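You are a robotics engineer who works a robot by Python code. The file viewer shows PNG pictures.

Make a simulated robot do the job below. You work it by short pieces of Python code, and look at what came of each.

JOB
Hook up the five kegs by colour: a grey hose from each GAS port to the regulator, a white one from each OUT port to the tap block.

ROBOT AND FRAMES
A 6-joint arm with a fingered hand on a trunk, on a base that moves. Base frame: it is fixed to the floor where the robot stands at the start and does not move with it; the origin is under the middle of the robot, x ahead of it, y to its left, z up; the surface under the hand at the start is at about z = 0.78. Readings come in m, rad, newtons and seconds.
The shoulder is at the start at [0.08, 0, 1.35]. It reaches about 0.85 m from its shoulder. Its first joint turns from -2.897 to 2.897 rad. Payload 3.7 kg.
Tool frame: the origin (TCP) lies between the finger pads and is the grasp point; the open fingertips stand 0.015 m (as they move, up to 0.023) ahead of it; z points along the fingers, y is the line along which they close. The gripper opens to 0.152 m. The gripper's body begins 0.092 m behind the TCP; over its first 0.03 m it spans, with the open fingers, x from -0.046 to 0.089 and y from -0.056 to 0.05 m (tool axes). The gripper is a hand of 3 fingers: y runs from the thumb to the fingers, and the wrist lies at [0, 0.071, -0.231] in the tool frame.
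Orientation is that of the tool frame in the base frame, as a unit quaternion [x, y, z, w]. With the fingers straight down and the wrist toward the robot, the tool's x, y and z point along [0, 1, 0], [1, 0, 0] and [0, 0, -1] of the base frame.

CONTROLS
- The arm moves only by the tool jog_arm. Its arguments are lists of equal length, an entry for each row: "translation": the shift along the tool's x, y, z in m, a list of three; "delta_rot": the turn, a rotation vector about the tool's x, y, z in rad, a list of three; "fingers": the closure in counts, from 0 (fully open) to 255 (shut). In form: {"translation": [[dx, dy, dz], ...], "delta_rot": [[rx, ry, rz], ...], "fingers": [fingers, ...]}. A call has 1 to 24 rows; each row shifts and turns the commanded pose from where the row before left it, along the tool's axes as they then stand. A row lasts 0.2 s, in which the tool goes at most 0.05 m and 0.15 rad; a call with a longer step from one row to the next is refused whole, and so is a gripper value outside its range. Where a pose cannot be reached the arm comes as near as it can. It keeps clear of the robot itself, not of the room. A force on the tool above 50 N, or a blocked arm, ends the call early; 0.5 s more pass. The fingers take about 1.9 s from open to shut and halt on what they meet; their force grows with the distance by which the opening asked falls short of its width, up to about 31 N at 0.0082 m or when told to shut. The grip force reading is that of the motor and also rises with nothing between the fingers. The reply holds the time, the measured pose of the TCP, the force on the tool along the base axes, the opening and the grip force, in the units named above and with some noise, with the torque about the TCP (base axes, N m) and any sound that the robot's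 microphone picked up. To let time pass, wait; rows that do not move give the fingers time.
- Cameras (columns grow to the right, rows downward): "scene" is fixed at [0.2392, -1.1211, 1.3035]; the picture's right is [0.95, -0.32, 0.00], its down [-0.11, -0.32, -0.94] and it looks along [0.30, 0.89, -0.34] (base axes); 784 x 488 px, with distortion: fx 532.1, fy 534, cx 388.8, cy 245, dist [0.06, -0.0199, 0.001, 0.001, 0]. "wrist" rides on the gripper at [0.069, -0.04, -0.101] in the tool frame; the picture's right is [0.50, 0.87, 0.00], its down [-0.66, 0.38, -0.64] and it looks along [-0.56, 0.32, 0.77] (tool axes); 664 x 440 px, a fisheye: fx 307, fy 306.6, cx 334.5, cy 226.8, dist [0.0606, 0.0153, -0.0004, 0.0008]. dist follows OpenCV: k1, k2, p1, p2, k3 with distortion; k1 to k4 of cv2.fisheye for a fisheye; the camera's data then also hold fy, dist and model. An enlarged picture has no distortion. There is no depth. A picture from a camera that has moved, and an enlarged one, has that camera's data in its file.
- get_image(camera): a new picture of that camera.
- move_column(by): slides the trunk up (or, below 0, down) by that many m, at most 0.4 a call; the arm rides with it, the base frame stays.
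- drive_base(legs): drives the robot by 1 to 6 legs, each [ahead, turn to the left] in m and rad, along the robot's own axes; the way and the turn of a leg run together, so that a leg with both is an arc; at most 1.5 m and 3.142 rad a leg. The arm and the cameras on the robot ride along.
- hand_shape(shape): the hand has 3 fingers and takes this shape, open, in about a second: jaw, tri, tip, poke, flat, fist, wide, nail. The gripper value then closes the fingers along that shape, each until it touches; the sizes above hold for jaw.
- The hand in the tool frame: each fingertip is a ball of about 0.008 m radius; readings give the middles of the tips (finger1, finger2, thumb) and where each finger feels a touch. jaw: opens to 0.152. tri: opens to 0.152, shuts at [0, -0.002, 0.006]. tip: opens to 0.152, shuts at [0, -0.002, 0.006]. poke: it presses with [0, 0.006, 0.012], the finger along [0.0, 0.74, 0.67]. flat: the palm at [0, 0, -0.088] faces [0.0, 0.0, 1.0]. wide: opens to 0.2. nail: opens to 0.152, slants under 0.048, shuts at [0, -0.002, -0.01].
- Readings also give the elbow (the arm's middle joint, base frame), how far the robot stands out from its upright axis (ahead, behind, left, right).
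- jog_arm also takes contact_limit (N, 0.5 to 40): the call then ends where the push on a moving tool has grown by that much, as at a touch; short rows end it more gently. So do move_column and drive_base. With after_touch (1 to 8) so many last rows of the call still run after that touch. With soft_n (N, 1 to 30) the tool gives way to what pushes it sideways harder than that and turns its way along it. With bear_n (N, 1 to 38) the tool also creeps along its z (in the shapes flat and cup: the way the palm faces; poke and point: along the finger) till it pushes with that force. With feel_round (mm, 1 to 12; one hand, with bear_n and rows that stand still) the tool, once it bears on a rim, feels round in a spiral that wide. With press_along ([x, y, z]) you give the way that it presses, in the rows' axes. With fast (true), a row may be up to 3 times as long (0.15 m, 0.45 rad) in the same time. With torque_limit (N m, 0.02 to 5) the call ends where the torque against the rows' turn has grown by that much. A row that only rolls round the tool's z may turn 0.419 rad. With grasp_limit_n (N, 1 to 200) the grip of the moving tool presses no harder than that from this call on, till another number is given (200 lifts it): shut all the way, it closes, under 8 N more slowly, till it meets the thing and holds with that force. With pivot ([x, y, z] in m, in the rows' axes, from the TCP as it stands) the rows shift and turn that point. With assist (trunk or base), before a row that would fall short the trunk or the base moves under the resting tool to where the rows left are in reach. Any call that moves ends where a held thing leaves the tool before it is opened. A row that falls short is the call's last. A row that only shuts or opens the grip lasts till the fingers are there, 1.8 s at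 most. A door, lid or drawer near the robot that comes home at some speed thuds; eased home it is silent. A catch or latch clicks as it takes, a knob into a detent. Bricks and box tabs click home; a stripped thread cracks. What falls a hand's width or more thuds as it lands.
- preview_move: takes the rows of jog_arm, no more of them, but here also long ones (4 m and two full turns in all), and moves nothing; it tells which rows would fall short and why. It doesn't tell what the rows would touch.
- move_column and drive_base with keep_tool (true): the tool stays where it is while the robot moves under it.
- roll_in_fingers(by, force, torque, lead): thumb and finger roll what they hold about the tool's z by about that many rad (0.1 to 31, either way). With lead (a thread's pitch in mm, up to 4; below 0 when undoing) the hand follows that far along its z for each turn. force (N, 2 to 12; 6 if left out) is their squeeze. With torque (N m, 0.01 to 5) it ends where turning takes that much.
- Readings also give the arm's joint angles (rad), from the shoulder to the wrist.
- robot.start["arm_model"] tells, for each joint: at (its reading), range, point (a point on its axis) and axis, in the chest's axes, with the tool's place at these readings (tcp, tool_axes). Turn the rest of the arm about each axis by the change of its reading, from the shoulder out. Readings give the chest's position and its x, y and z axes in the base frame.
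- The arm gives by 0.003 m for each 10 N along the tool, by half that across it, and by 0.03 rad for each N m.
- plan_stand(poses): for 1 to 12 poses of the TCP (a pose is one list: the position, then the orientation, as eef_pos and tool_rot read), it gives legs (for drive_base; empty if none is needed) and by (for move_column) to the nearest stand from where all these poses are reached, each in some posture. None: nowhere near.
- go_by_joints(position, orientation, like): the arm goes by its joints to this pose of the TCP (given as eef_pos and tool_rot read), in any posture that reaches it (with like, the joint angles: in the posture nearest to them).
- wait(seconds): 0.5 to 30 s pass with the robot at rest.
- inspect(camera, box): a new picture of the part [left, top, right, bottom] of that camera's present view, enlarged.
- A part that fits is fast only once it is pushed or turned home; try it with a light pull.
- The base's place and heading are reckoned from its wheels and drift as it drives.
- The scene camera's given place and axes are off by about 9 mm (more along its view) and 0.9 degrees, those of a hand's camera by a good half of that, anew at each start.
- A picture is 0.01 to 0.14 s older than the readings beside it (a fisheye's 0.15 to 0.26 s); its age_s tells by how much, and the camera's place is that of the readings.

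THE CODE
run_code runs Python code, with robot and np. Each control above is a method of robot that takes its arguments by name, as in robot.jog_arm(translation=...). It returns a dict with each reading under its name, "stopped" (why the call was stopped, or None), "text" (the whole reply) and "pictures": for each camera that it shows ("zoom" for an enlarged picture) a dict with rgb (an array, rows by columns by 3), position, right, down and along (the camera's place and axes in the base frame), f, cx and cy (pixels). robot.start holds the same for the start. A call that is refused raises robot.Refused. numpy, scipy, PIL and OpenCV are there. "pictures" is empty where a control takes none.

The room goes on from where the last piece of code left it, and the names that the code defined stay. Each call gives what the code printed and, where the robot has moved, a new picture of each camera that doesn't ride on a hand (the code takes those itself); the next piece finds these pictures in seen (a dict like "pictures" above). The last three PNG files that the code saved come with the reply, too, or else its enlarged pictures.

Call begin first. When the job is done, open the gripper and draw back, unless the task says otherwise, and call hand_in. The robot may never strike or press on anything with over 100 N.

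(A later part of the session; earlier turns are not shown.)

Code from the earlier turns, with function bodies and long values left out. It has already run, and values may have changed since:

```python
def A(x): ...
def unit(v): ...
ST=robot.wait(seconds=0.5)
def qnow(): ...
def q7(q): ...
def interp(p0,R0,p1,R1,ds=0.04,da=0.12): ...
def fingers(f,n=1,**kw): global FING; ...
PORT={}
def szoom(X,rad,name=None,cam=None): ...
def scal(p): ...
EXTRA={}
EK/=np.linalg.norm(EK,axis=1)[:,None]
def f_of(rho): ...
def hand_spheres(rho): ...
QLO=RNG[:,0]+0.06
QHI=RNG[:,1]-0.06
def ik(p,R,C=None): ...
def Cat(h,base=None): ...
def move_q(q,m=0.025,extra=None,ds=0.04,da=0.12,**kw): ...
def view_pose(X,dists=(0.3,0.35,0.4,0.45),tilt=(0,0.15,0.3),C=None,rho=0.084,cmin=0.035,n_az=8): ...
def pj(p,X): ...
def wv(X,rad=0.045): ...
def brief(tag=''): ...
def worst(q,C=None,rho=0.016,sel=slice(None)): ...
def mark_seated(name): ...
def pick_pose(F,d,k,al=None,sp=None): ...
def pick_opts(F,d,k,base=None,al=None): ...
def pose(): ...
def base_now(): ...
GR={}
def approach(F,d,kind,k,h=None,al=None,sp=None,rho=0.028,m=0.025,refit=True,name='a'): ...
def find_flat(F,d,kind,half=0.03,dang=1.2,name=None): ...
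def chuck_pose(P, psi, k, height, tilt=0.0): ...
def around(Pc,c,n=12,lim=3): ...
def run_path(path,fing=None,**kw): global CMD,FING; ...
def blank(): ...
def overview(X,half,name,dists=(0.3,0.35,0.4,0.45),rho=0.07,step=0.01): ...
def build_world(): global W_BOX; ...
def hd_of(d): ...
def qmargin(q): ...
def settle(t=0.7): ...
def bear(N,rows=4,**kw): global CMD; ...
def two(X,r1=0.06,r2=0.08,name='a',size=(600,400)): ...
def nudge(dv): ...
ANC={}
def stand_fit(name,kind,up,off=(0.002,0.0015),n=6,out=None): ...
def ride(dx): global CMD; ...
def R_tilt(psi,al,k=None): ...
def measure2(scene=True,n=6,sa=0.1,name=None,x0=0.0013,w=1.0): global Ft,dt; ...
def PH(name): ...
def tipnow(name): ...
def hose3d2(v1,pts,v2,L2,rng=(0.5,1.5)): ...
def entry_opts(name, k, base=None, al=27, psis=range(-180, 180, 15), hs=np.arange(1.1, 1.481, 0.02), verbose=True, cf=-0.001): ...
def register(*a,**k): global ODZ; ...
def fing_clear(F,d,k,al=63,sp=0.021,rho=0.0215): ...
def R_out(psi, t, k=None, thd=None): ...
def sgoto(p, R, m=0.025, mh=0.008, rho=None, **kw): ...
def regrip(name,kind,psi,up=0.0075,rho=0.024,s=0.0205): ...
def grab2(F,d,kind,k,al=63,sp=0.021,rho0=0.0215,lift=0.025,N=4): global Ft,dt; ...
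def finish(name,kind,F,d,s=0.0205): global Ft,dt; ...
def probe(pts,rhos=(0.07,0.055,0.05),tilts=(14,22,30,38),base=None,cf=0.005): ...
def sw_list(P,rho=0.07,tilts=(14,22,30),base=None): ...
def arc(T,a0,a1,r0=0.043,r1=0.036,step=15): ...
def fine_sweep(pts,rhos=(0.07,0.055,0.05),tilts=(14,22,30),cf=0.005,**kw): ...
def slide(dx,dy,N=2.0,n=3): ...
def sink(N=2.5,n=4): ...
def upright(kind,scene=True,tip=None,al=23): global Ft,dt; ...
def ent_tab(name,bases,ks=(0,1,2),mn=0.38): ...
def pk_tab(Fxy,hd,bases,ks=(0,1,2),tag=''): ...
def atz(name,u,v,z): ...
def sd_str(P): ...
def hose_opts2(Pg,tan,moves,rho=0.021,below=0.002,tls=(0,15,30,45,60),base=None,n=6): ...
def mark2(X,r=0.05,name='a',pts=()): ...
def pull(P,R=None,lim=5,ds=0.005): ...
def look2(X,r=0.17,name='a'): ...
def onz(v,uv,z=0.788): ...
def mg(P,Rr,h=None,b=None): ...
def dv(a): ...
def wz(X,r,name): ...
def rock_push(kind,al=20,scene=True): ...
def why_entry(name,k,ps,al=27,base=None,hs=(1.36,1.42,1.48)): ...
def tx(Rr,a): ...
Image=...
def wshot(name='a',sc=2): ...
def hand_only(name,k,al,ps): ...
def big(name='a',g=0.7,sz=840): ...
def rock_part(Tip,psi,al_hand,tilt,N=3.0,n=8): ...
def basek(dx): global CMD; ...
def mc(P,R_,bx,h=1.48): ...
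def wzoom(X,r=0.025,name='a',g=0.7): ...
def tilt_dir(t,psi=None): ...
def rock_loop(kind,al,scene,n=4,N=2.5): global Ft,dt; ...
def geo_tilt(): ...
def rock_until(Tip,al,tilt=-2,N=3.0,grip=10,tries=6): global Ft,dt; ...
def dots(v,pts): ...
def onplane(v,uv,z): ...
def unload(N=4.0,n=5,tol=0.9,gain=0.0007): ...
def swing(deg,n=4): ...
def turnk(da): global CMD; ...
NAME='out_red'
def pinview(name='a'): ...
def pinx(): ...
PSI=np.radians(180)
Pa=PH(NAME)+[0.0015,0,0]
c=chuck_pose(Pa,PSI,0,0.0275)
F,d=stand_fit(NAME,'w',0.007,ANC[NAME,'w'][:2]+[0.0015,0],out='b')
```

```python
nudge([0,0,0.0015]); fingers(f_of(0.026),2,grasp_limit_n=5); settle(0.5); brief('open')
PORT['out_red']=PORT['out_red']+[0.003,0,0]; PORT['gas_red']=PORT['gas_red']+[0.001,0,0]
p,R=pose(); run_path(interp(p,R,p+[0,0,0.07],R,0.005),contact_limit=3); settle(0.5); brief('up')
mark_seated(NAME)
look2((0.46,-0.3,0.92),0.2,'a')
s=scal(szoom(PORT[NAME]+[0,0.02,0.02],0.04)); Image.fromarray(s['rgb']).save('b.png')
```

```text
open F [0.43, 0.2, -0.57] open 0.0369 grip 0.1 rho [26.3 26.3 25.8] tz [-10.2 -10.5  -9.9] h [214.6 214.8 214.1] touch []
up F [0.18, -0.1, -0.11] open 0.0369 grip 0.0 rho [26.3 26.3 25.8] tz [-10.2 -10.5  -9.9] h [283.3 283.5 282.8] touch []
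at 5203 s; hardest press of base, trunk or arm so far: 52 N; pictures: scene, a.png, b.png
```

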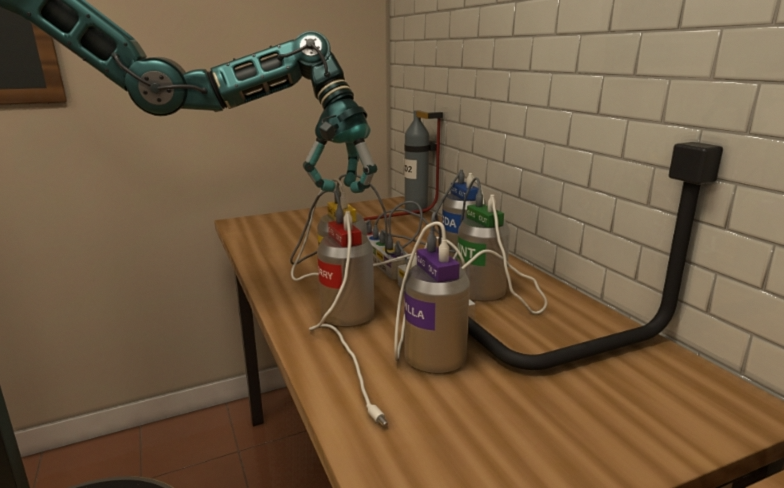

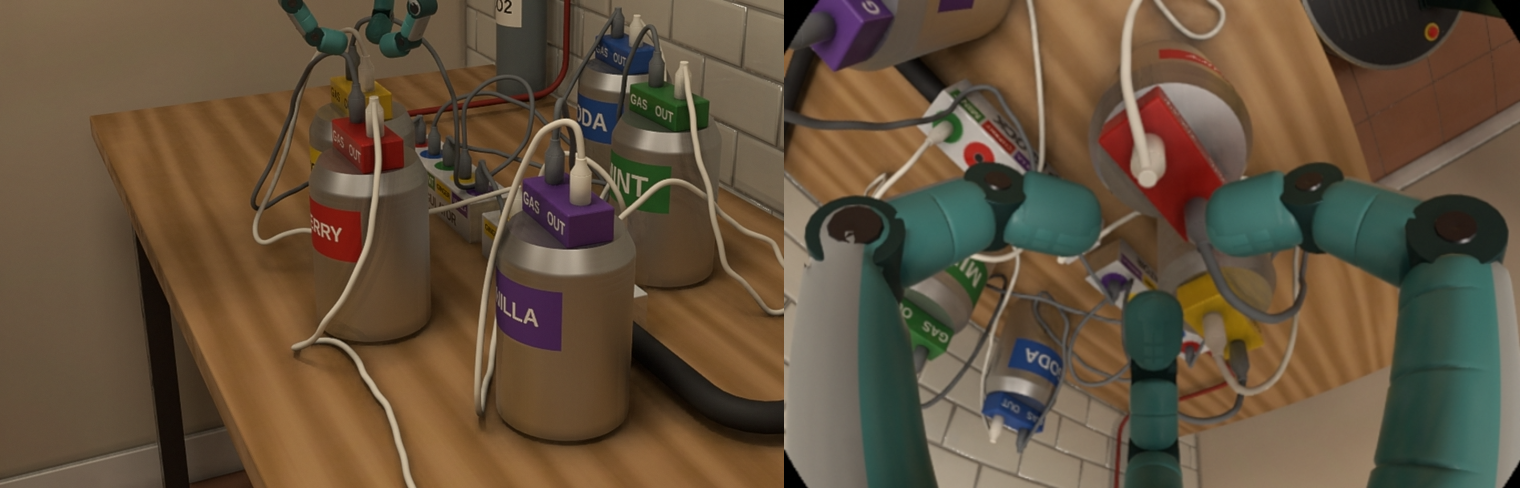

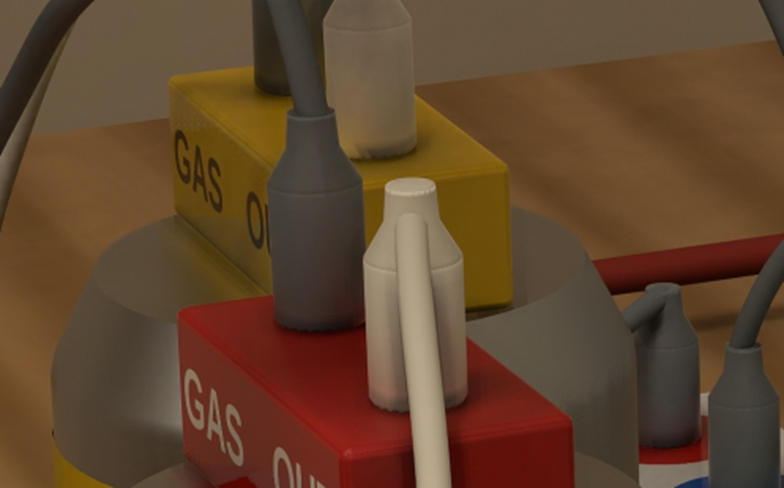

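```python
s=scal(szoom((0.42,-0.54,0.79),0.05)); Image.fromarray(s['rgb']).save('a.png')
print(pj(s,A([[0.42,-0.54,0.788],[0.42,-0.56,0.788],[0.44,-0.54,0.788]])))
print(EXTRA.keys())
```

```text
[[393.87   257.5116]
 [424.9399 325.3355]
 [491.2909 234.5862]]
dict_keys(['tap_green', 'out_green', 'tap_purple', 'out_purple', 'gas_purple', 'reg_purple', 'gas_green', 'reg_green', 'gas_blue', 'reg_blue', 'gas_yellow', 'reg_yellow', 'g2a', 'g2b', 'out_blue', 'tap_blue', 'w2a', 'out_yellow', 'w1a', 'tap_yellow', 'w1b', 'gas_red', 'g3a', 'reg_red', 'g3b', 'g3c', 'w5a', 'w5b', 'out_red'])
at 5203 s; hardest press of base, trunk or arm so far: 52 N; pictures: a.png
```

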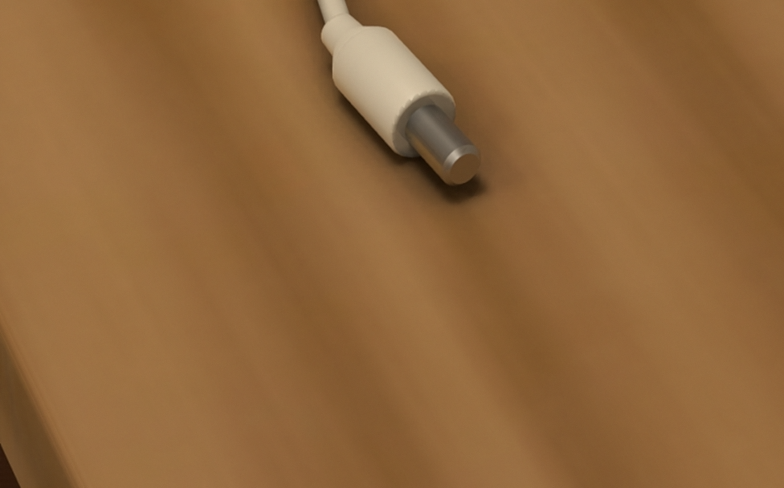

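```python
blank()
Fp=onplane(s,(424,124),0.788); Tl=onplane(s,(340,30),0.788); dp=unit(Fp-Tl); print(Fp,np.degrees(hd_of(dp)),np.linalg.norm(Fp-Tl))
b=base_now(); bs=[(x,b[1],b[2]) for x in (b[0],-0.05,0.03,0.1,0.17,0.22)]
for k in (0,1,2):
    for bb in bs:
        o=pick_opts(Fp,dp,k,bb,al=63)
        if o:
            m=max(o); g=pick_pose(Fp,dp,k,63,0.021); print(k,np.round(bb[0],2),m,ik(*g,Cat(m[1],bb)).round(2),(min(x[1] for x in o),max(x[1] for x in o)))
for k in (0,2):
    for bx in (0.1,0.16,0.2,0.235):
        print('tap_red k',k,'bx',bx); o=entry_opts('tap_red',k,(bx,b[1],b[2]),al=27,psis=list(range(-126,-100,6))+list(range(-72,-48,6))+list(range(56,80,6))+list(range(112,136,6)),hs=np.arange(1.3,1.481,0.03))
GR['k']=0
```

```text
[ 0.4376 -0.5038  0.788 ] -77.85446592611058 0.03586156169361719
0 -0.14 (0.512, 1.2, 0.32, 0.035) [ 0.69  0.88  0.82  0.43 -1.28  1.53] (0.98, 1.24)
0 -0.05 (0.512, 1.32, 0.39, 0.035) [ 0.81  0.61  0.89  0.51 -1.17  1.32] (1.12, 1.36)
0 0.03 (0.512, 1.38, 0.44, 0.035) [ 0.95  0.45  0.94  0.57 -1.14  1.13] (1.2, 1.42)
0 0.1 (0.51, 1.42, 0.3, 0.035) [ 1.09  0.36  0.93  0.61 -1.14  0.94] (1.24, 1.46)
0 0.17 (0.403, 1.46, 0.19, 0.035) [ 1.26  0.34  0.8   0.66 -1.1   0.7 ] (1.28, 1.48)
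0 0.22 (0.339, 1.48, 0.13, 0.035) [ 1.4   0.35  0.68  0.68 -1.1   0.52] (1.3, 1.48)
2 -0.14 (0.512, 1.2, 0.38, 0.035) [ 0.49  0.76  0.88 -1.02 -0.97 -1.97] (0.98, 1.24)
2 -0.05 (0.512, 1.32, 0.41, 0.035) [ 0.58  0.49  0.92 -1.16 -0.77 -1.76] (1.04, 1.36)
2 0.03 (0.513, 1.4, 0.31, 0.035) [ 0.7   0.36  0.81 -1.43 -0.6  -1.45] (1.12, 1.42)
2 0.1 (0.489, 1.44, 0.28, 0.035) [ 0.84  0.26  0.8  -1.69 -0.47 -1.22] (1.16, 1.46)
2 0.17 (0.363, 1.46, 0.15, 0.035) [ 1.02  0.15  0.86 -1.97 -0.33 -1.02] (1.2, 1.48)
2 0.22 (0.27, 1.4, 0.06, 0.035) [ 1.18 -0.04  1.36 -0.79 -0.23 -2.3 ] (1.3, 1.4)
tap_red k 0 bx 0.1
   0 (0.249, 124, 1.39, 0.002, 0.004, [-0.01, 0.61, 0.73, -0.99, -1.55, -0.82], (1.39, 1.39))
tap_red k 0 bx 0.16
   0 (0.32, 124, 1.45, 0.002, 0.004, [-0.01, 0.43, 0.8, -1.0, -1.49, -0.73], (1.45, 1.45))
tap_red k 0 bx 0.2
   0 (0.384, 124, 1.45, 0.002, 0.004, [-0.01, 0.27, 1.07, -0.99, -1.55, -0.82], (1.45, 1.48))
tap_red k 0 bx 0.235
   0 (0.393, 124, 1.48, 0.002, 0.004, [-0.01, 0.19, 1.06, -1.0, -1.5, -0.74], (1.48, 1.48))
tap_red k 2 bx 0.1
   2 (0.332, -114, 1.36, 0.001, 0.005, [0.32, 0.67, 0.91, -0.23, -1.6, -1.48], (1.33, 1.39))
   2 (0.322, -108, 1.36, -0.001, 0.001, [0.32, 0.69, 0.88, -0.23, -1.57, -1.58], (1.33, 1.39))
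   2 (0.189, 124, 1.39, 0.002, 0.004, [0.23, 0.61, 0.9, 0.15, -1.68, 0.75], (1.39, 1.42))
tap_red k 2 bx 0.16
   2 (0.454, -114, 1.45, 0.001, 0.005, [0.36, 0.51, 0.87, -0.23, -1.39, -1.47], (1.39, 1.45))
   2 (0.387, -108, 1.45, -0.001, 0.001, [0.36, 0.52, 0.84, -0.23, -1.35, -1.57], (1.39, 1.45))
   2 (0.28, 124, 1.48, 0.002, 0.004, [0.26, 0.47, 0.8, 0.15, -1.45, 0.68], (1.42, 1.48))
tap_red k 2 bx 0.2
   2 (0.458, -114, 1.48, 0.001, 0.005, [0.4, 0.39, 0.94, -0.23, -1.34, -1.5], (1.42, 1.48))
   2 (0.415, -108, 1.48, -0.001, 0.001, [0.4, 0.4, 0.92, -0.23, -1.31, -1.6], (1.42, 1.48))
   2 (0.307, 124, 1.48, 0.002, 0.004, [0.29, 0.31, 1.07, 0.14, -1.56, 0.67], (1.45, 1.48))
tap_red k 2 bx 0.235
   2 (0.458, -114, 1.48, 0.001, 0.005, [0.43, 0.27, 1.14, -0.23, -1.4, -1.55], (1.45, 1.48))
   2 (0.415, -108, 1.48, -0.001, 0.001, [0.43, 0.28, 1.12, -0.23, -1.38, -1.65], (1.45, 1.48))
   2 (0.259, 124, 1.48, 0.002, 0.004, [0.32, 0.19, 1.24, 0.14, -1.62, 0.65], (1.45, 1.48))
at 5203 s; hardest press of base, trunk or arm so far: 52 N; pictures: a.png
```

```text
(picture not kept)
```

```python
p,R=pose(); sgoto(p+[-0.04,0,0.06],R,ds=0.02)
for k in ('g2a','g2b','w2a','w1a','w1b','w5a','w5b','g3a','g3b','g3c'): print(k,[np.round(x,3) for x in EXTRA[k]])
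blank()
```

```text
g2a [array([0.502, 0.009, 1.04 ]), array([0.545, 0.012, 1.06 ]), np.float64(0.004)]
g2b [array([0.545, 0.012, 1.06 ]), array([0.605, 0.02 , 0.99 ]), np.float64(0.004)]
w2a [array([ 0.658, -0.126,  0.868]), array([ 0.668, -0.16 ,  0.9  ]), np.float64(0.004)]
w1a [array([ 0.507, -0.038,  1.01 ]), array([ 0.47 , -0.02 ,  1.055]), np.float64(0.004)]
w1b [array([ 0.47 , -0.02 ,  1.055]), array([ 0.385, -0.01 ,  0.86 ]), np.float64(0.004)]
w5a [array([ 0.582, -0.391,  1.01 ]), array([ 0.54 , -0.395,  1.05 ]), np.float64(0.004)]
w5b [array([ 0.54 , -0.395,  1.05 ]), array([ 0.485, -0.39 ,  0.8  ]), np.float64(0.004)]
g3a [array([ 0.472, -0.136,  1.01 ]), array([ 0.435, -0.1  ,  1.04 ]), np.float64(0.004)]
g3b [array([ 0.435, -0.1  ,  1.04 ]), array([0.41, 0.04, 0.86]), np.float64(0.004)]
g3c [array([0.41, 0.04, 0.86]), array([0.626, 0.19 , 0.865]), np.float64(0.004)]
at 5204 s; hardest press of base, trunk or arm so far: 52 N; pictures: scene, a.png
```

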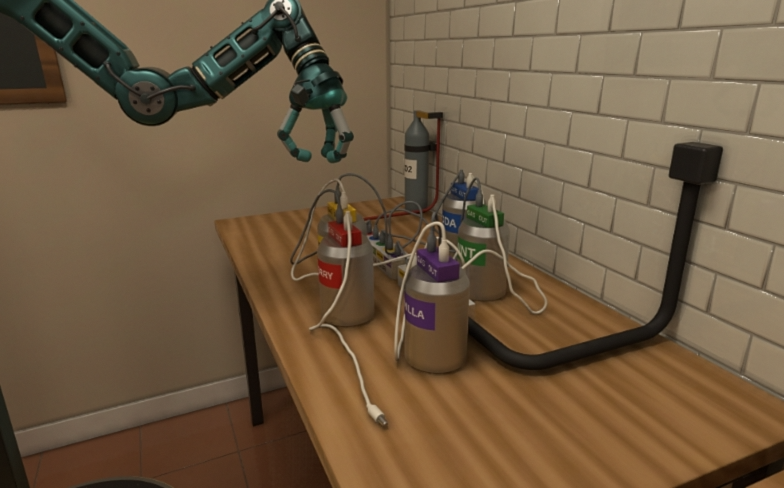

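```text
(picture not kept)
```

```python
fingers(f_of(0.07)); ride(0.19)
X=PORT['tap_red']+[-0.02,-0.02,0.05]
b=view_pose(X,dists=(0.36,0.4,0.44),tilt=(0,0.15),rho=0.07,cmin=0.05); print(b); move_q(b[1],m=0.04); settle()
register(half=0.02)
V1=wv(X,0.14); Image.fromarray(V1['rgb']).save('a.png'); big('a',0.8,996); print(V1['position'])
```

```text
ride clearance 0.09005793428653697
None {} [ 0.0443 -0.0837 -0.0004]
(np.float64(1.1554936092987511), array([-0.0146,  0.588 ,  1.4818, -0.7208, -1.3652, -2.847 ]), 0.36, 0)
register 1 ['tap_red'] shift mm [-2.8 -2.  -0. ] rot -0.0 resid max 0.0
[ 0.6416 -0.2365  1.223 ]
at 5211 s; hardest press of base, trunk or arm so far: 52 N; pictures: scene, a.png
```

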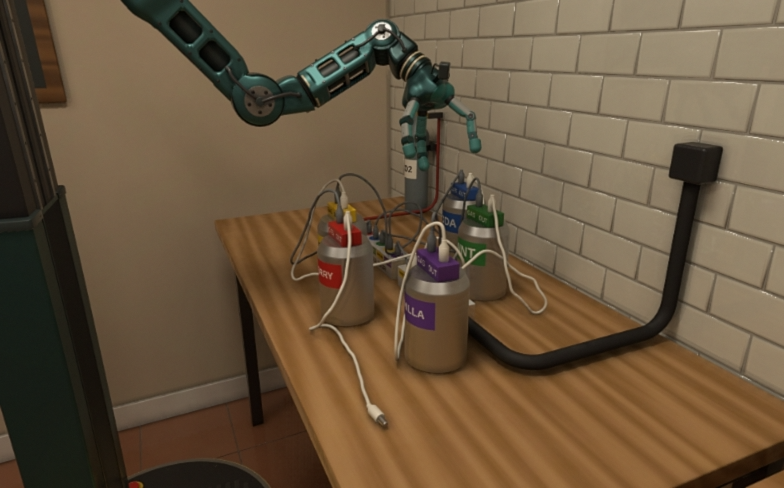

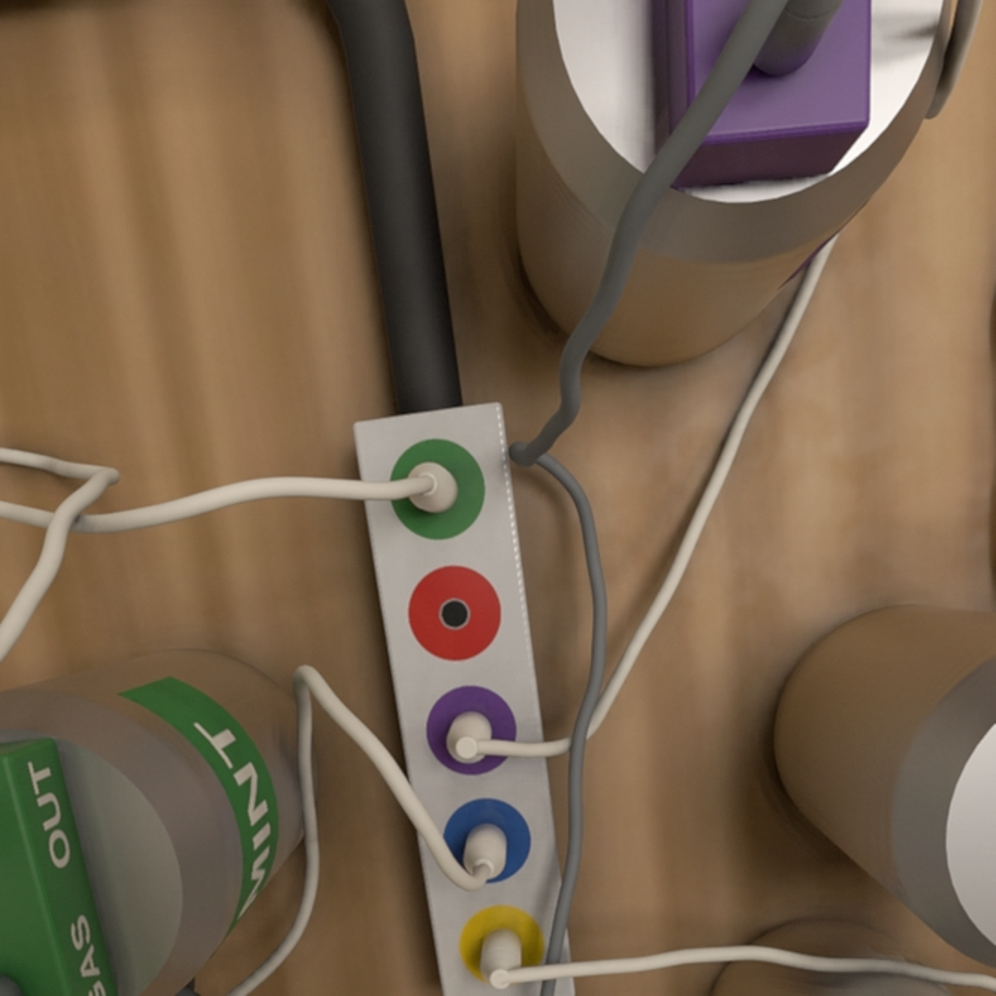

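```python
p,R=pose(); sgoto(p+[-0.09,0.0,0.0],R,ds=0.02); settle(0.8)
V2=wv(X,0.14); Image.fromarray(V2['rgb']).save('a.png'); big('a',0.8,996); print(V2['position'])
```

```text
Traceback (most recent call last):
  File "code721", line 1, in <module>
    p,R=pose(); sgoto(p+[-0.09,0.0,0.0],R,ds=0.02); settle(0.8)
                ~~~~~^^^^^^^^^^^^^^^^^^^^^^^^^^^^^
  File "code319", line 6, in sgoto
    assert min(ca[1:])>min(m,ca[0]-0.002),('arm',np.round(ca,3)); assert min(ch[1:])>min(mh,ch[0]-0.002),('hand',np.round(ch,3)); assert min(mg[1:])>min(0.0,mg[0]-0.01),('margin',np.round(mg,2))
                                                                                                                                         ^^^^^^^^^^^^^^^^^^^^^^^^^^^^^^^
AssertionError: ('margin', array([ 0.1 ,  0.08,  0.07,  0.06,  0.05,  0.04,  0.03,  0.02,  0.01,  0.  , -0.01, -0.02, -0.02]))
at 5211 s; hardest press of base, trunk or arm so far: 52 N; pictures: none, as the robot has not moved
```

```python
ride(-0.09)
V2=wv(X,0.14); Image.fromarray(V2['rgb']).save('a.png'); big('a',0.8,996); print(V2['position'],pj(V2,PORT['tap_red'][None])*1.5)
```

```text
ride clearance 0.10918450391098651
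None {} [-0.0445 -0.0844  0.0006]
[ 0.5529 -0.2364  1.2226] [[569.2454 625.5855]]
at 5214 s; hardest press of base, trunk or arm so far: 52 N; pictures: scene, a.png
```

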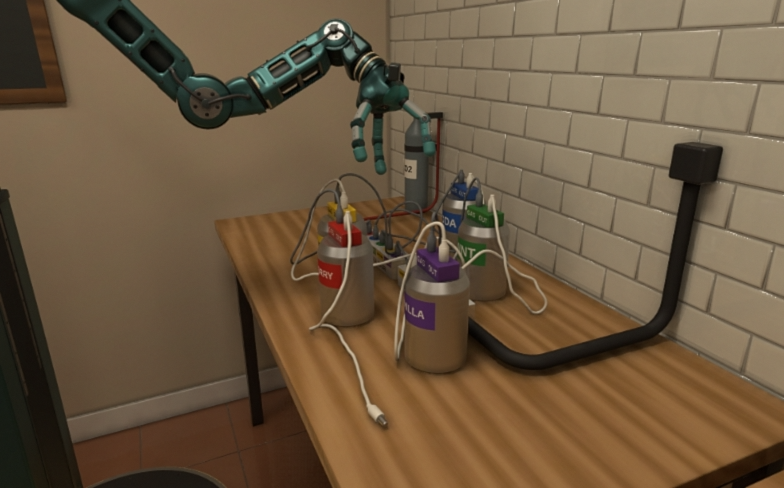

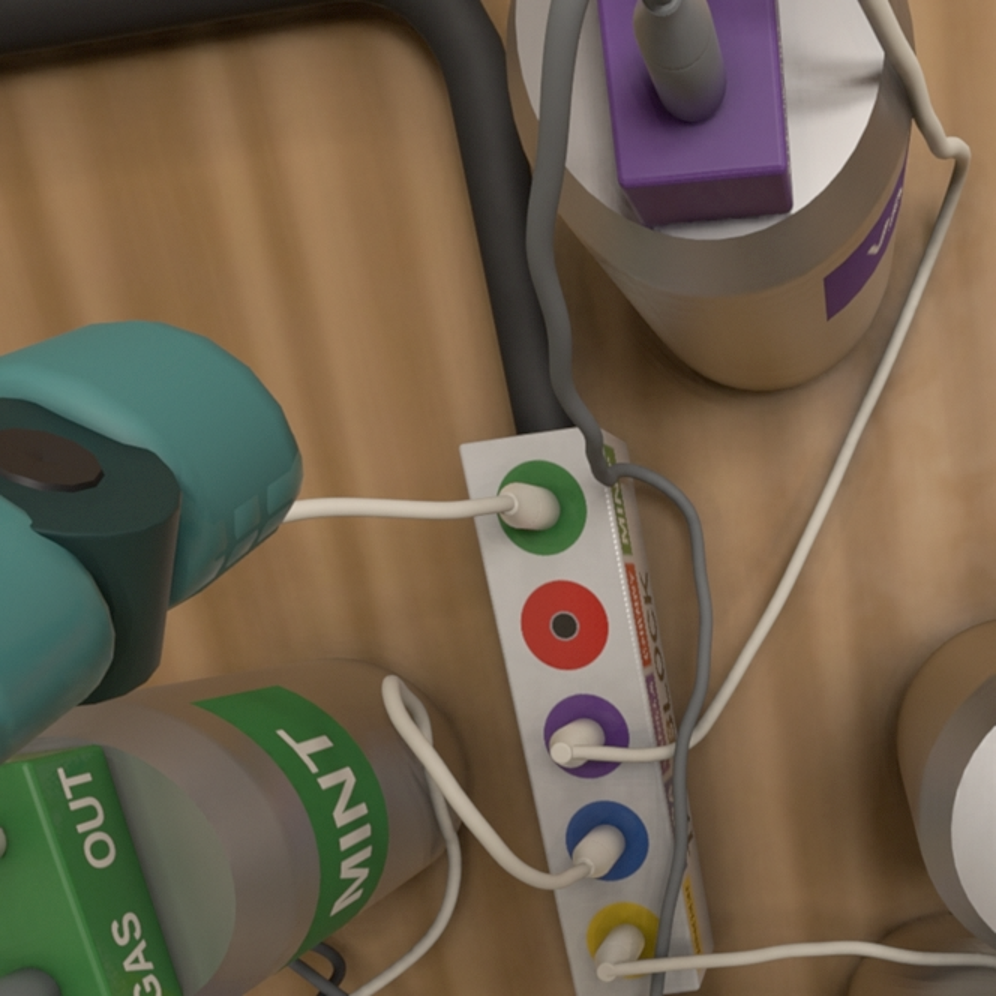

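```python
blank()
def fixv(v,uv):
    q=dict(v); dl=A(uv)/1.5-pj(v,PORT['tap_red'][None])[0]; q['cx']+=dl[0]; q['cy']+=dl[1]; print(dl); return q
V1f=fixv(V1,(454,613)); V2f=fixv(V2,(565,625))
g1=A([(770,10),(700,115),(645,200),(610,290),(575,350),(567,410),(520,455),(575,490),(598,580),(596,680),(577,760),(570,870),(550,980)])/1.5
g2=A([(570,0),(552,130),(540,240),(555,330),(565,390),(592,430),(605,478),(640,472),(690,510),(703,600),(702,690),(682,750),(678,860),(658,990)])/1.5
print('G5'); G5=hose3d2(V1f,g1,V2f,g2,rng=(0.15,0.5))
w1=A([(484,868),(440,845),(390,765),(340,705),(305,672)])/1.5; w2=A([(590,868),(545,882),(490,840),(440,770),(400,720),(390,682)])/1.5
print('W2'); W2=hose3d2(V1f,w1,V2f,w2,rng=(0.15,0.5))
u1=A([(540,748),(590,735),(640,640),(700,520),(760,380),(820,260)])/1.5; u2=A([(565,751),(660,754),(695,738),(760,635),(830,490),(900,330),(960,165)])/1.5
print('W5'); W5=hose3d2(V1f,u1[1:],V2f,u2,rng=(0.15,0.5))
def hose_clear(Hw,L): return min(min(np.linalg.norm(h[:3]-(a+(b-a)*np.clip((h[:3]-a)@(b-a)/((b-a)@(b-a)),0,1)))-h[3]-0.0025 for a,b in zip(L[:-1],L[1:])) for h in Hw)
for k,pss in ((2,(-120,-114,-108)),(0,(118,124,130)),(2,(-60,68)),):
  for ps in pss:
    pin=-EK[k]*0.0078+A([0,0,-0.0105]); dd_=lambda a:np.cos(np.radians(a))*A([0,0,1.])+np.sin(np.radians(a))*EK[k]
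    R=R_tilt(np.radians(ps),27,k); g0=PORT['tap_red']-[0,0,0.003]-R@(pin+0.034*dd_(56)); H=hand_spheres(0.016); Hw=np.c_[g0+H[:,:3]@R.T,H[:,3]]
    print(k,ps,[[round(hose_clear(Hw[s],L)*1000) for s in (slice(0,7),slice(7,14),slice(14,21),slice(21,None))] for L in (G5,W2,W5)])
```

```text
[-0.2061 -0.4246]
[-2.8303 -0.3904]
G5
[513.3333   6.6667] [ 0.599 -0.321  1.036] 0.7
[466.6667  76.6667] [ 0.607 -0.313  1.019] 0.3
[430.     133.3333] [ 0.614 -0.305  1.002] 0.5
[406.6667 193.3333] [ 0.619 -0.295  0.979] 0.3
[383.3333 233.3333] [ 0.626 -0.288  0.952] 0.4
[378.     273.3333] [ 0.626 -0.278  0.921] 0.2
[346.6667 303.3333] [ 0.64  -0.276  0.821] 0.0
[383.3333 326.6667] [ 0.618 -0.264  0.806] 0.1
[398.6667 386.6667] [ 0.611 -0.229  0.827] 0.0
[397.3333 453.3333] [ 0.612 -0.191  0.834] 0.1
[384.6667 506.6667] [ 0.621 -0.162  0.846] 0.2
[380. 580.] [ 0.624 -0.12   0.853] 0.2
[366.6667 653.3333] [ 0.633 -0.076  0.859] 0.1
W2
[322.6667 578.6667] [ 0.654 -0.148  0.94 ] 0.0
[293.3333 563.3333] [ 0.668 -0.151  0.924] 0.2
[260. 510.] [ 0.681 -0.178  0.93 ] 0.0
[226.6667 470.    ] [ 0.697 -0.196  0.921] 0.0
[203.3333 448.    ] [ 0.714 -0.203  0.888] 0.2
W5
[393.3333 490.    ] [ 0.616 -0.172  0.853] 0.1
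[426.6667 426.6667] [ 0.593 -0.204  0.818] 0.1
[466.6667 346.6667] [ 0.568 -0.251  0.805] 0.1
[506.6667 253.3333] [ 0.54  -0.306  0.784] 0.0
[546.6667 173.3333] [ 0.52  -0.347  0.793] 0.0
2 -120 [[30, 68, -7, -14], [35, 5, 57, 37], [26, 70, 58, 78]]
2 -114 [[28, 68, -5, -10], [39, 0, 57, 35], [23, 68, 58, 83]]
2 -108 [[26, 66, -1, -4], [43, -4, 57, 33], [21, 66, 59, 86]]
0 118 [[8, 62, 3, 46], [29, -9, 60, -6], [9, 79, 69, 52]]
0 124 [[5, 64, 1, 42], [34, -12, 59, -6], [4, 78, 71, 50]]
0 130 [[4, 66, 1, 39], [39, -13, 57, -5], [-1, 77, 72, 49]]
2 -60 [[25, 50, 43, 12], [61, -9, 54, 13], [31, 49, 61, 102]]
2 68 [[43, 31, 49, 71], [21, 41, 21, -21], [76, 43, 52, 76]]
at 5214 s; hardest press of base, trunk or arm so far: 52 N; pictures: a.png
```

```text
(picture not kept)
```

```python
EXTRA['g5a']=(A([0.581,-0.344,1.02]),A([0.599,-0.321,1.04]),0.004); build_world()
ride(0.085)
overview((0.44,-0.49),0.09,'a')
F,d=find_flat(Fp,dp,'w',0.02,0.5,name='b')
print(np.degrees(hd_of(d)),[max(pick_opts(F,d,2,al=63))], fing_clear(F,d,2))
```

```text
ride clearance 0.11175269948144519
None {} [ 0.0418 -0.0868 -0.0004]
found 0.69 [ 0.4398 -0.503   0.788 ] [ 0.2312 -0.9729  0.    ] [(181, 193, 193)]
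-76.63503832109352 [(0.507, 1.4, 0.36, 0.034)] (0.0283, 11, 58)
at 5221 s; hardest press of base, trunk or arm so far: 52 N; pictures: scene, a.png, b.png
```

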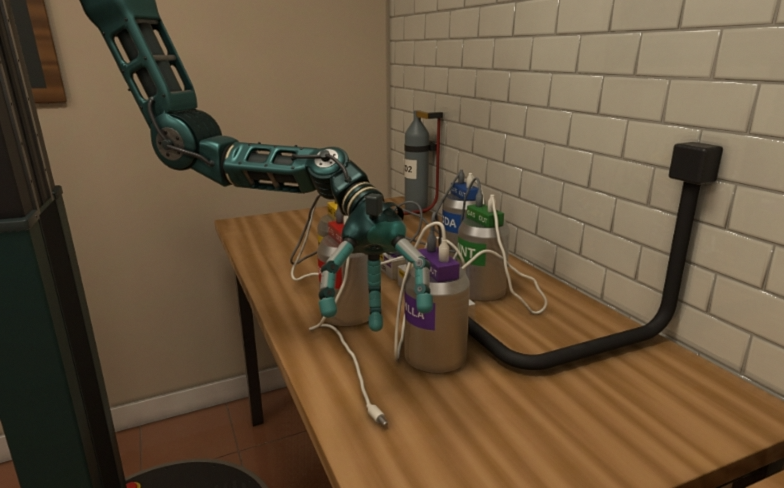

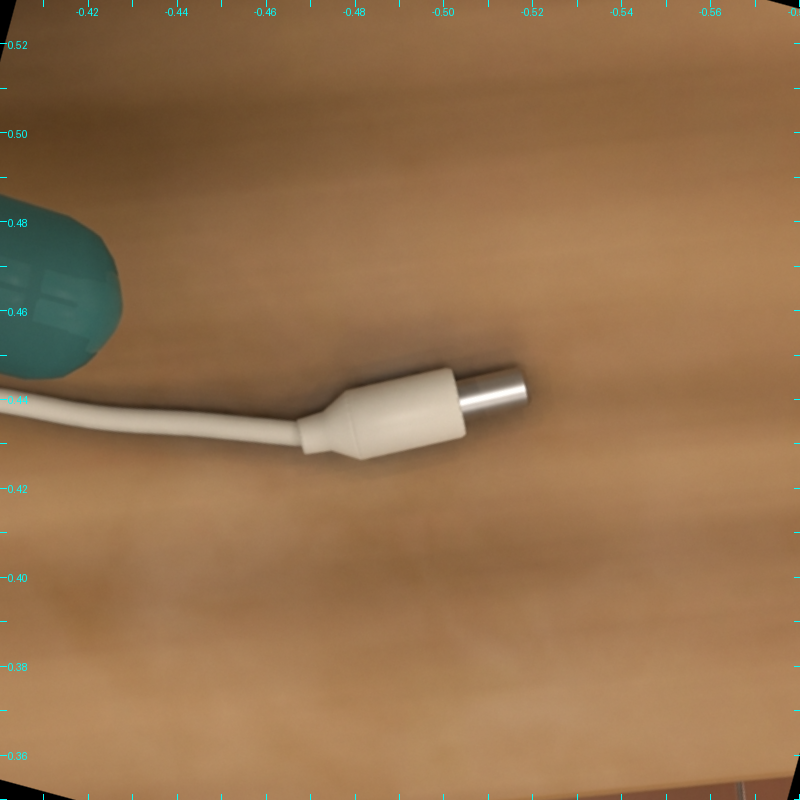

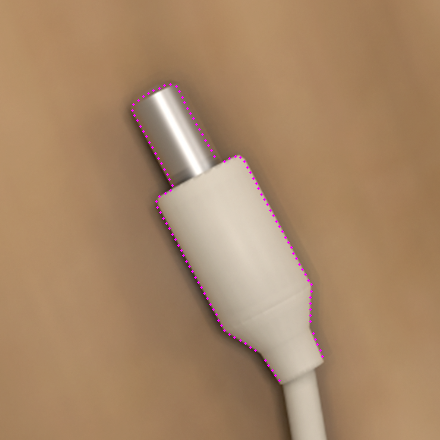

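```python
F,d=approach(F,d,'w',2,h=1.40,al=63,sp=0.021,name='a',m=0.02); print(F,d,qnow())
```

```text
trunk 1.4 [(0.507, 1.4, 0.36, 0.034)]
plug [ 0.438  -0.5037  0.788 ] [ 0.2193 -0.9757  0.    ] [(111, 112, 198)] moved [-0.0018 -0.0007  0.    ]
[ 0.438  -0.5037  0.788 ] [ 0.2193 -0.9757  0.    ] [ 0.717  0.246  1.21  -1.056 -0.66  -1.925]
at 5228 s; hardest press of base, trunk or arm so far: 52 N; pictures: scene, a.png
```

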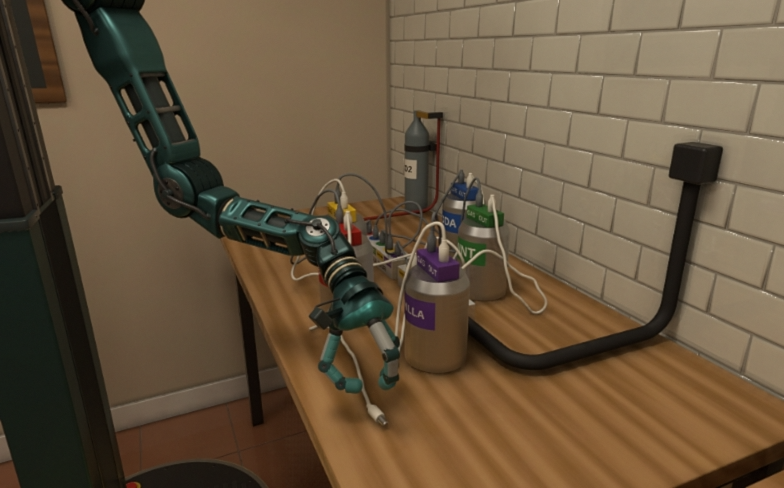

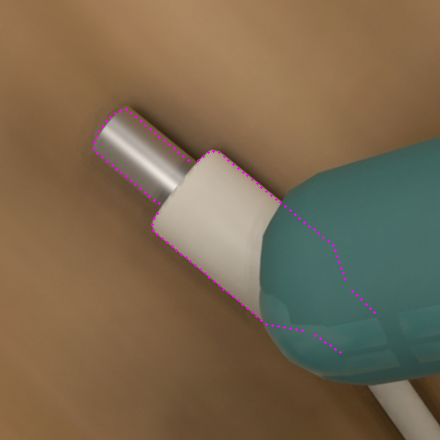

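```python
ok=grab2(F,d,'w',2); print(ok)
if ok: measure2(scene=True,sa=0.05,name='b')
look2((0.44,-0.48,0.83),0.07,'a')
```

```text
STOP: stopped in row 19: the force on the tool changed by as much as was asked; the commanded po
down F [0.32, 0.19, 1.4] open 0.0266 grip 0.1 rho [22.  21.9 22.6] tz [-10.7  -9.7  -9.7] h [ 9.8  9.2 24.4] touch [[19, 17, -3], None, None]
   off along 1.2 lat 0.5 z -1.2
near F [-0.5, 0.7, 3.41] open 0.0225 grip 0.1 rho [20.3 18.2 20.3] tz [-11.4  -9.5 -10.2] h [ 9.6  8.7 22.6] touch [[17, 16, -4], [-17, 15, -3], None]
shut F [0.47, -0.89, 3.32] open 0.0164 grip 6.2 rho [15.5 15.7 15.8] tz [ -9.3 -10.6 -11.1] h [ 9.2 10.1 21.6] touch [[8, 8, -10], [-7, 8, -10], [0, -12, -6]]
lift F [-0.09, 0.17, -0.12] open 0.0144 grip 11.0 rho [16.3 14.2 14.5] tz [-11.  -10.   -9.9] h [33.8 33.9 43.2] touch [[7, 7, -10], [-7, 6, -10], [1, -10, -4]]
True
  fit 194 tip [  0.6 -19.6  10.4] [-0.0062 -0.8109  0.5852] [(101, 117, 192), (94, 103, 166)] [[0.4, 0.7]]
  fit 188 tip [  0.7 -19.6  10.5] [-0.0046 -0.8108  0.5853] [(95, 117, 193), (94, 104, 166)] [[0.4, 0.7]]
alpha 54.2 side -0.4  sp 18.6  axis offset from pinch (u,v,z) mm [-0.7  0.3  1. ]
at 5243 s; hardest press of base, trunk or arm so far: 52 N; pictures: scene, b.png, a.png
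```

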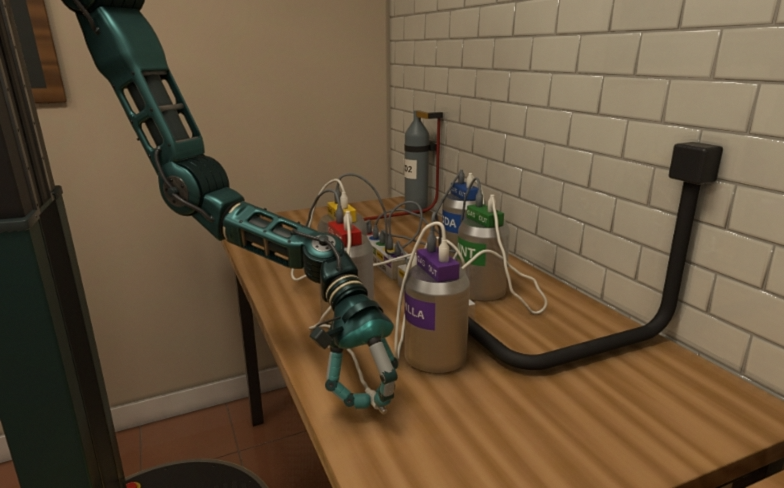

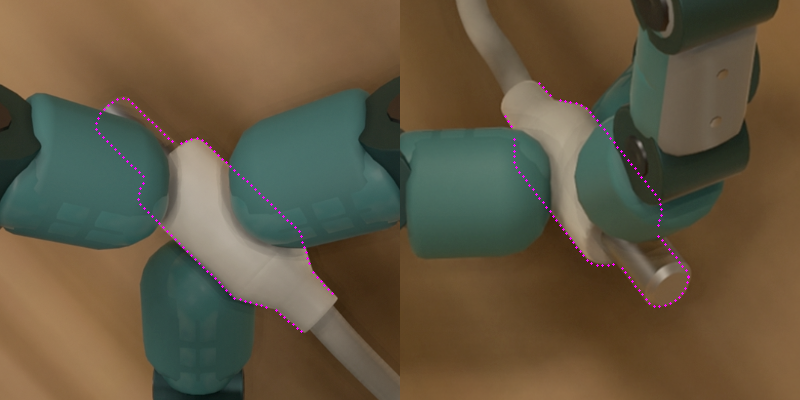

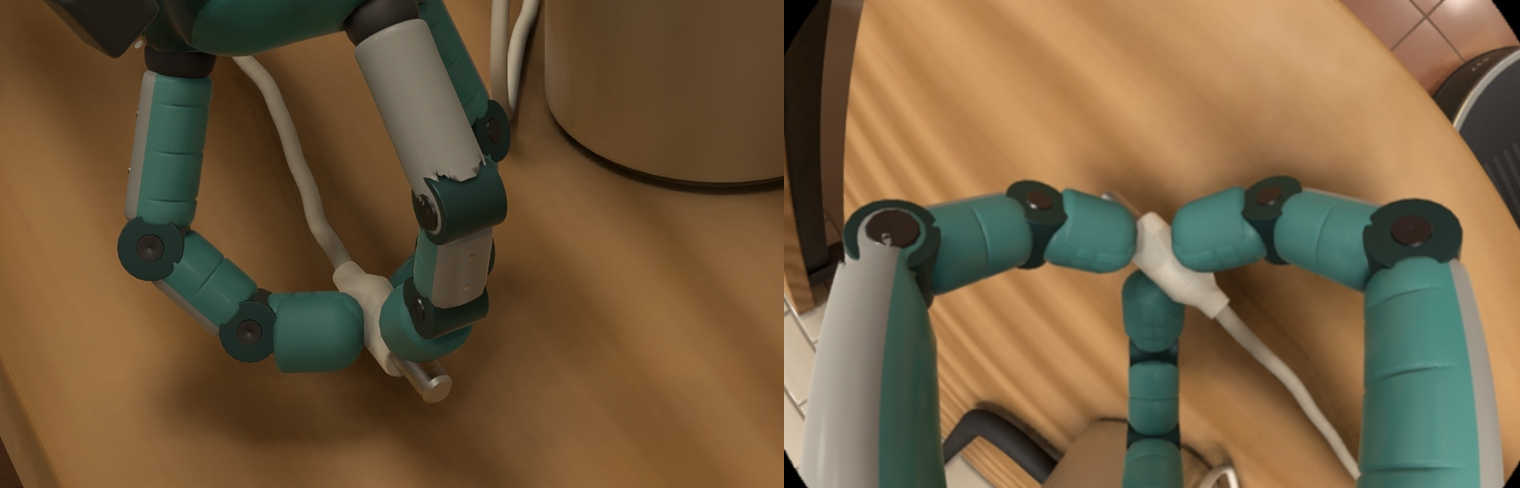

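```python
p,R=pose(); print(p)
pull((0.425,-0.46,0.87),R,4,ds=0.006)
R1=R_out(-85,15,2,-60); print(mg((0.41,-0.42,0.98),R1),mg((0.42,-0.38,1.10),R1),mg((0.42,-0.38,1.10),R1,1.48))
NAME='tap_red'; PSI=np.radians(-114); Rv=R_tilt(PSI,26)
for P,Rr in [((0.41,-0.42,0.98),R1),((0.42,-0.38,1.10),R_out(-95,20,2,-40)),((0.48,-0.31,1.13),R_out(-105,20,2,-20)),((0.55,-0.26,1.13),R_out(-114,20,2,0)),((0.62,-0.235,1.12),R_out(-114,20,2,30)),((0.667,-0.21,1.10),R_out(-114,22,2,50)),((0.672,-0.205,1.05),Rv),((0.672,-0.205,0.98),Rv),((0.672,-0.205,0.92),Rv),((0.672,-0.205,0.88),Rv)]:
    print(P,[mc(P,Rr,bx,1.48) for bx in (0.04,0.1,0.15,0.2)])
look2((0.44,-0.38,0.9),0.2,'a')
```

```text
[ 0.4359 -0.4937  0.8078]
pulled F [0.16, -0.13, -0.06] open 0.0144 grip 10.3 rho [16.3 14.2 14.5] tz [-11.  -10.  -11.3] h [ 96.5  96.5 107. ] touch [[7, 8, -10], [-7, 7, -10], [1, -10, -5]]
[ 0.4251 -0.4601  0.8704]
(0.35, -2.4) (0.13, -2.6) (0.38, -2.4)
(0.41, -0.42, 0.98) [(0.27, 0.097, 0.065), (0.13, 0.097, 0.065), (0.05, 0.097, 0.065), (0.01, 0.097, 0.065)]
(0.42, -0.38, 1.1) [(0.34, 0.177, 0.107), (0.18, 0.177, 0.107), (0.07, 0.156, 0.107), (-0.01, 0.127, 0.107)]
(0.48, -0.31, 1.13) [(0.05, 0.168, 0.118), (0.03, 0.143, 0.118), (0.01, 0.123, 0.118), (-0.11, 0.104, 0.104)]
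(0.55, -0.26, 1.13) [(-0.1, 0.145, 0.11), (-0.16, 0.115, 0.11), (-0.2, 0.093, 0.093), (-0.22, 0.074, 0.074)]
(0.62, -0.235, 1.12) [(-0.06, 0.152, 0.085), (-0.17, 0.119, 0.085), (-0.24, 0.094, 0.085), (-0.3, 0.074, 0.074)]
(0.667, -0.21, 1.1) [(0.06, 0.13, 0.084), (-0.11, 0.13, 0.084), (-0.2, 0.108, 0.084), (-0.28, 0.086, 0.084)]
(0.672, -0.205, 1.05) [(0.27, 0.085, 0.054), (0.03, 0.085, 0.054), (-0.09, 0.085, 0.054), (-0.17, 0.085, 0.054)]
(0.672, -0.205, 0.98) [None, (0.27, 0.041, 0.041), (0.14, 0.041, 0.041), (0.06, 0.041, 0.041)]
(0.672, -0.205, 0.92) [None, (0.26, 0.043, 0.037), (0.37, 0.043, 0.037), (0.28, 0.043, 0.037)]
(0.672, -0.205, 0.88) [None, None, (0.46, 0.038, 0.012), (0.43, 0.038, 0.012)]
at 5247 s; hardest press of base, trunk or arm so far: 52 N; pictures: scene, a.png
```

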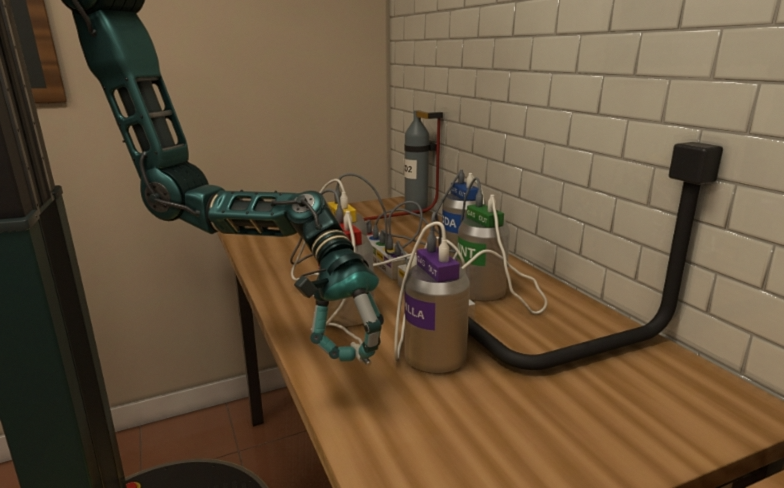

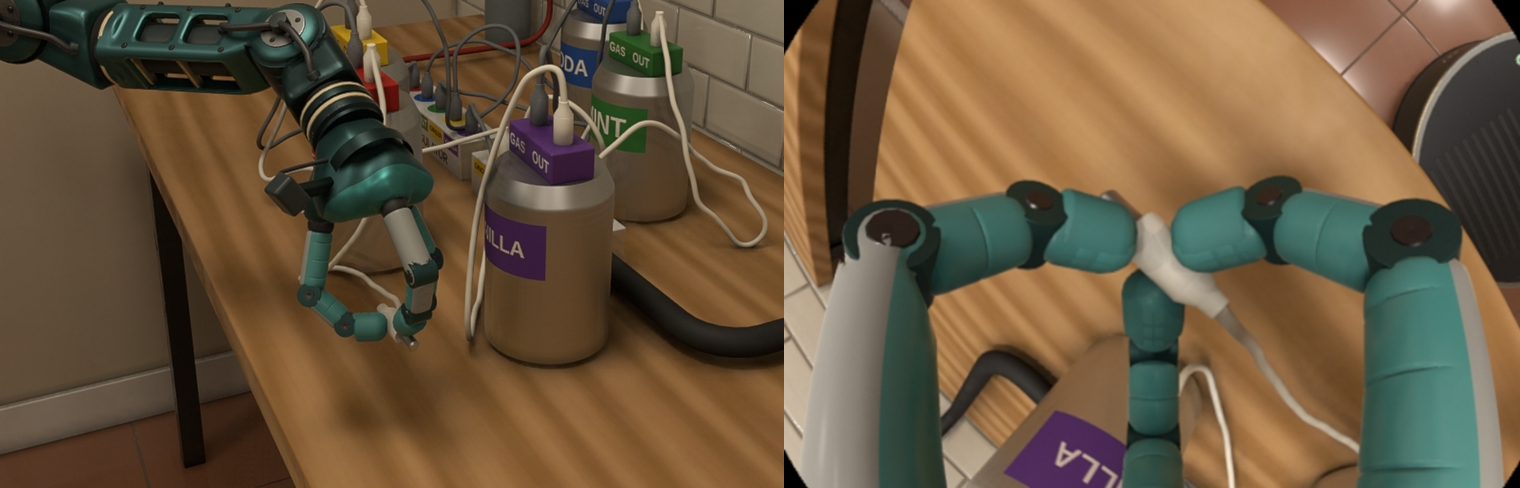

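```python
blank()
print(QLO,QHI)
for P,ps,al in [((0.42,-0.38,1.08),-95,-10),((0.48,-0.31,1.09),-102,-5),((0.55,-0.26,1.09),-108,0),((0.62,-0.235,1.08),-114,8),((0.667,-0.21,1.06),-114,15),((0.672,-0.205,1.02),-114,20),((0.672,-0.205,0.98),-114,22),((0.672,-0.205,0.94),-114,26)]:
    for bx in (0.0,0.04,0.1,0.16):
        print(P,bx,[mc(P,tx(R_tilt(np.radians(ps),al),a),bx,1.48) for a in (0,10,20,30)])
```

```text
[-2.8023 -1.0919  0.38   -2.8023 -1.9471 -2.942 ] [ 2.8023  2.1042  2.5056  2.8023 -0.15    2.942 ]
(0.42, -0.38, 1.08) 0.0 [(0.26, 0.141, 0.088), (0.33, 0.154, 0.092), (0.39, 0.166, 0.098), (0.28, 0.177, 0.104)]
(0.42, -0.38, 1.08) 0.04 [(0.25, 0.141, 0.088), (0.32, 0.154, 0.092), (0.29, 0.166, 0.098), (0.18, 0.177, 0.104)]
(0.42, -0.38, 1.08) 0.1 [(0.25, 0.141, 0.088), (0.24, 0.154, 0.093), (0.15, 0.166, 0.098), (0.06, 0.177, 0.104)]
(0.42, -0.38, 1.08) 0.16 [(0.19, 0.128, 0.088), (0.11, 0.142, 0.093), (0.05, 0.157, 0.098), (0.01, 0.169, 0.104)]
(0.48, -0.31, 1.09) 0.0 [(0.05, 0.148, 0.089), (0.11, 0.154, 0.09), (0.19, 0.159, 0.091), (0.32, 0.163, 0.091)]
(0.48, -0.31, 1.09) 0.04 [(0.02, 0.148, 0.089), (0.08, 0.154, 0.09), (0.17, 0.159, 0.091), (0.31, 0.163, 0.091)]
(0.48, -0.31, 1.09) 0.1 [(-0.01, 0.124, 0.089), (0.06, 0.139, 0.09), (0.16, 0.157, 0.091), (0.15, 0.163, 0.091)]
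(0.48, -0.31, 1.09) 0.16 [(-0.02, 0.101, 0.089), (0.06, 0.117, 0.09), (0.07, 0.14, 0.091), (0.0, 0.161, 0.091)]
(0.55, -0.26, 1.09) 0.0 [(-0.01, 0.143, 0.079), (0.04, 0.148, 0.079), (0.11, 0.15, 0.079), (0.23, 0.138, 0.079)]
(0.55, -0.26, 1.09) 0.04 [(-0.07, 0.143, 0.079), (-0.02, 0.143, 0.079), (0.06, 0.15, 0.079), (0.19, 0.138, 0.079)]
(0.55, -0.26, 1.09) 0.1 [(-0.14, 0.11, 0.079), (-0.08, 0.113, 0.079), (0.01, 0.126, 0.079), (0.15, 0.138, 0.079)]
(0.55, -0.26, 1.09) 0.16 [(-0.18, 0.082, 0.079), (-0.12, 0.088, 0.079), (-0.01, 0.105, 0.079), (0.13, 0.13, 0.079)]
(0.62, -0.235, 1.08) 0.0 [(0.15, 0.122, 0.058), (0.13, 0.118, 0.056), (0.19, 0.114, 0.053), (0.29, 0.102, 0.049)]
(0.62, -0.235, 1.08) 0.04 [(-0.01, 0.122, 0.058), (0.03, 0.118, 0.056), (0.11, 0.114, 0.053), (0.23, 0.102, 0.049)]
(0.62, -0.235, 1.08) 0.1 [(-0.14, 0.122, 0.058), (-0.08, 0.113, 0.056), (0.02, 0.112, 0.053), (0.16, 0.102, 0.049)]
(0.62, -0.235, 1.08) 0.16 [(-0.23, 0.093, 0.058), (-0.16, 0.083, 0.056), (-0.04, 0.086, 0.053), (0.12, 0.101, 0.049)]
(0.667, -0.21, 1.06) 0.0 [None, (0.34, 0.099, 0.058), (0.37, 0.09, 0.053), (0.47, 0.081, 0.048)]
(0.667, -0.21, 1.06) 0.04 [(0.2, 0.109, 0.063), (0.18, 0.099, 0.058), (0.25, 0.09, 0.053), (0.38, 0.081, 0.048)]
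(0.667, -0.21, 1.06) 0.1 [(-0.03, 0.109, 0.063), (0.03, 0.099, 0.058), (0.14, 0.09, 0.053), (0.29, 0.081, 0.048)]
(0.667, -0.21, 1.06) 0.16 [(-0.15, 0.105, 0.063), (-0.07, 0.087, 0.058), (0.05, 0.083, 0.053), (0.23, 0.081, 0.048)]
(0.672, -0.205, 1.02) 0.0 [None, (0.07, 0.064, 0.049), (0.54, 0.054, 0.045), (0.65, 0.045, 0.041)]
(0.672, -0.205, 1.02) 0.04 [(0.08, 0.074, 0.051), (0.34, 0.064, 0.049), (0.42, 0.054, 0.045), (0.56, 0.045, 0.041)]
(0.672, -0.205, 1.02) 0.1 [(0.11, 0.074, 0.051), (0.17, 0.064, 0.049), (0.29, 0.054, 0.045), (0.46, 0.045, 0.041)]
(0.672, -0.205, 1.02) 0.16 [(-0.03, 0.074, 0.051), (0.07, 0.064, 0.049), (0.22, 0.054, 0.045), (0.35, 0.045, 0.041)]
(0.672, -0.205, 0.98) 0.0 [None, None, (0.34, 0.03, 0.03), (0.58, 0.026, 0.026)]
(0.672, -0.205, 0.98) 0.04 [None, (0.41, 0.038, 0.038), (0.58, 0.03, 0.03), (0.72, 0.026, 0.026)]
(0.672, -0.205, 0.98) 0.1 [(0.26, 0.048, 0.048), (0.32, 0.038, 0.038), (0.44, 0.03, 0.03), (0.52, 0.026, 0.026)]
(0.672, -0.205, 0.98) 0.16 [(0.11, 0.048, 0.048), (0.21, 0.037, 0.037), (0.37, 0.03, 0.03), (0.32, 0.026, 0.026)]
(0.672, -0.205, 0.94) 0.0 [None, None, None, (0.3, 0.026, 0.026)]
(0.672, -0.205, 0.94) 0.04 [None, (0.08, 0.033, 0.033), (0.48, 0.028, 0.028), (0.64, 0.026, 0.026)]
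(0.672, -0.205, 0.94) 0.1 [(0.41, 0.039, 0.039), (0.49, 0.033, 0.033), (0.62, 0.028, 0.028), (0.52, 0.026, 0.026)]
(0.672, -0.205, 0.94) 0.16 [(0.27, 0.039, 0.039), (0.38, 0.033, 0.033), (0.43, 0.028, 0.028), (0.31, 0.026, 0.026)]
at 5247 s; hardest press of base, trunk or arm so far: 52 N; pictures: a.png
```

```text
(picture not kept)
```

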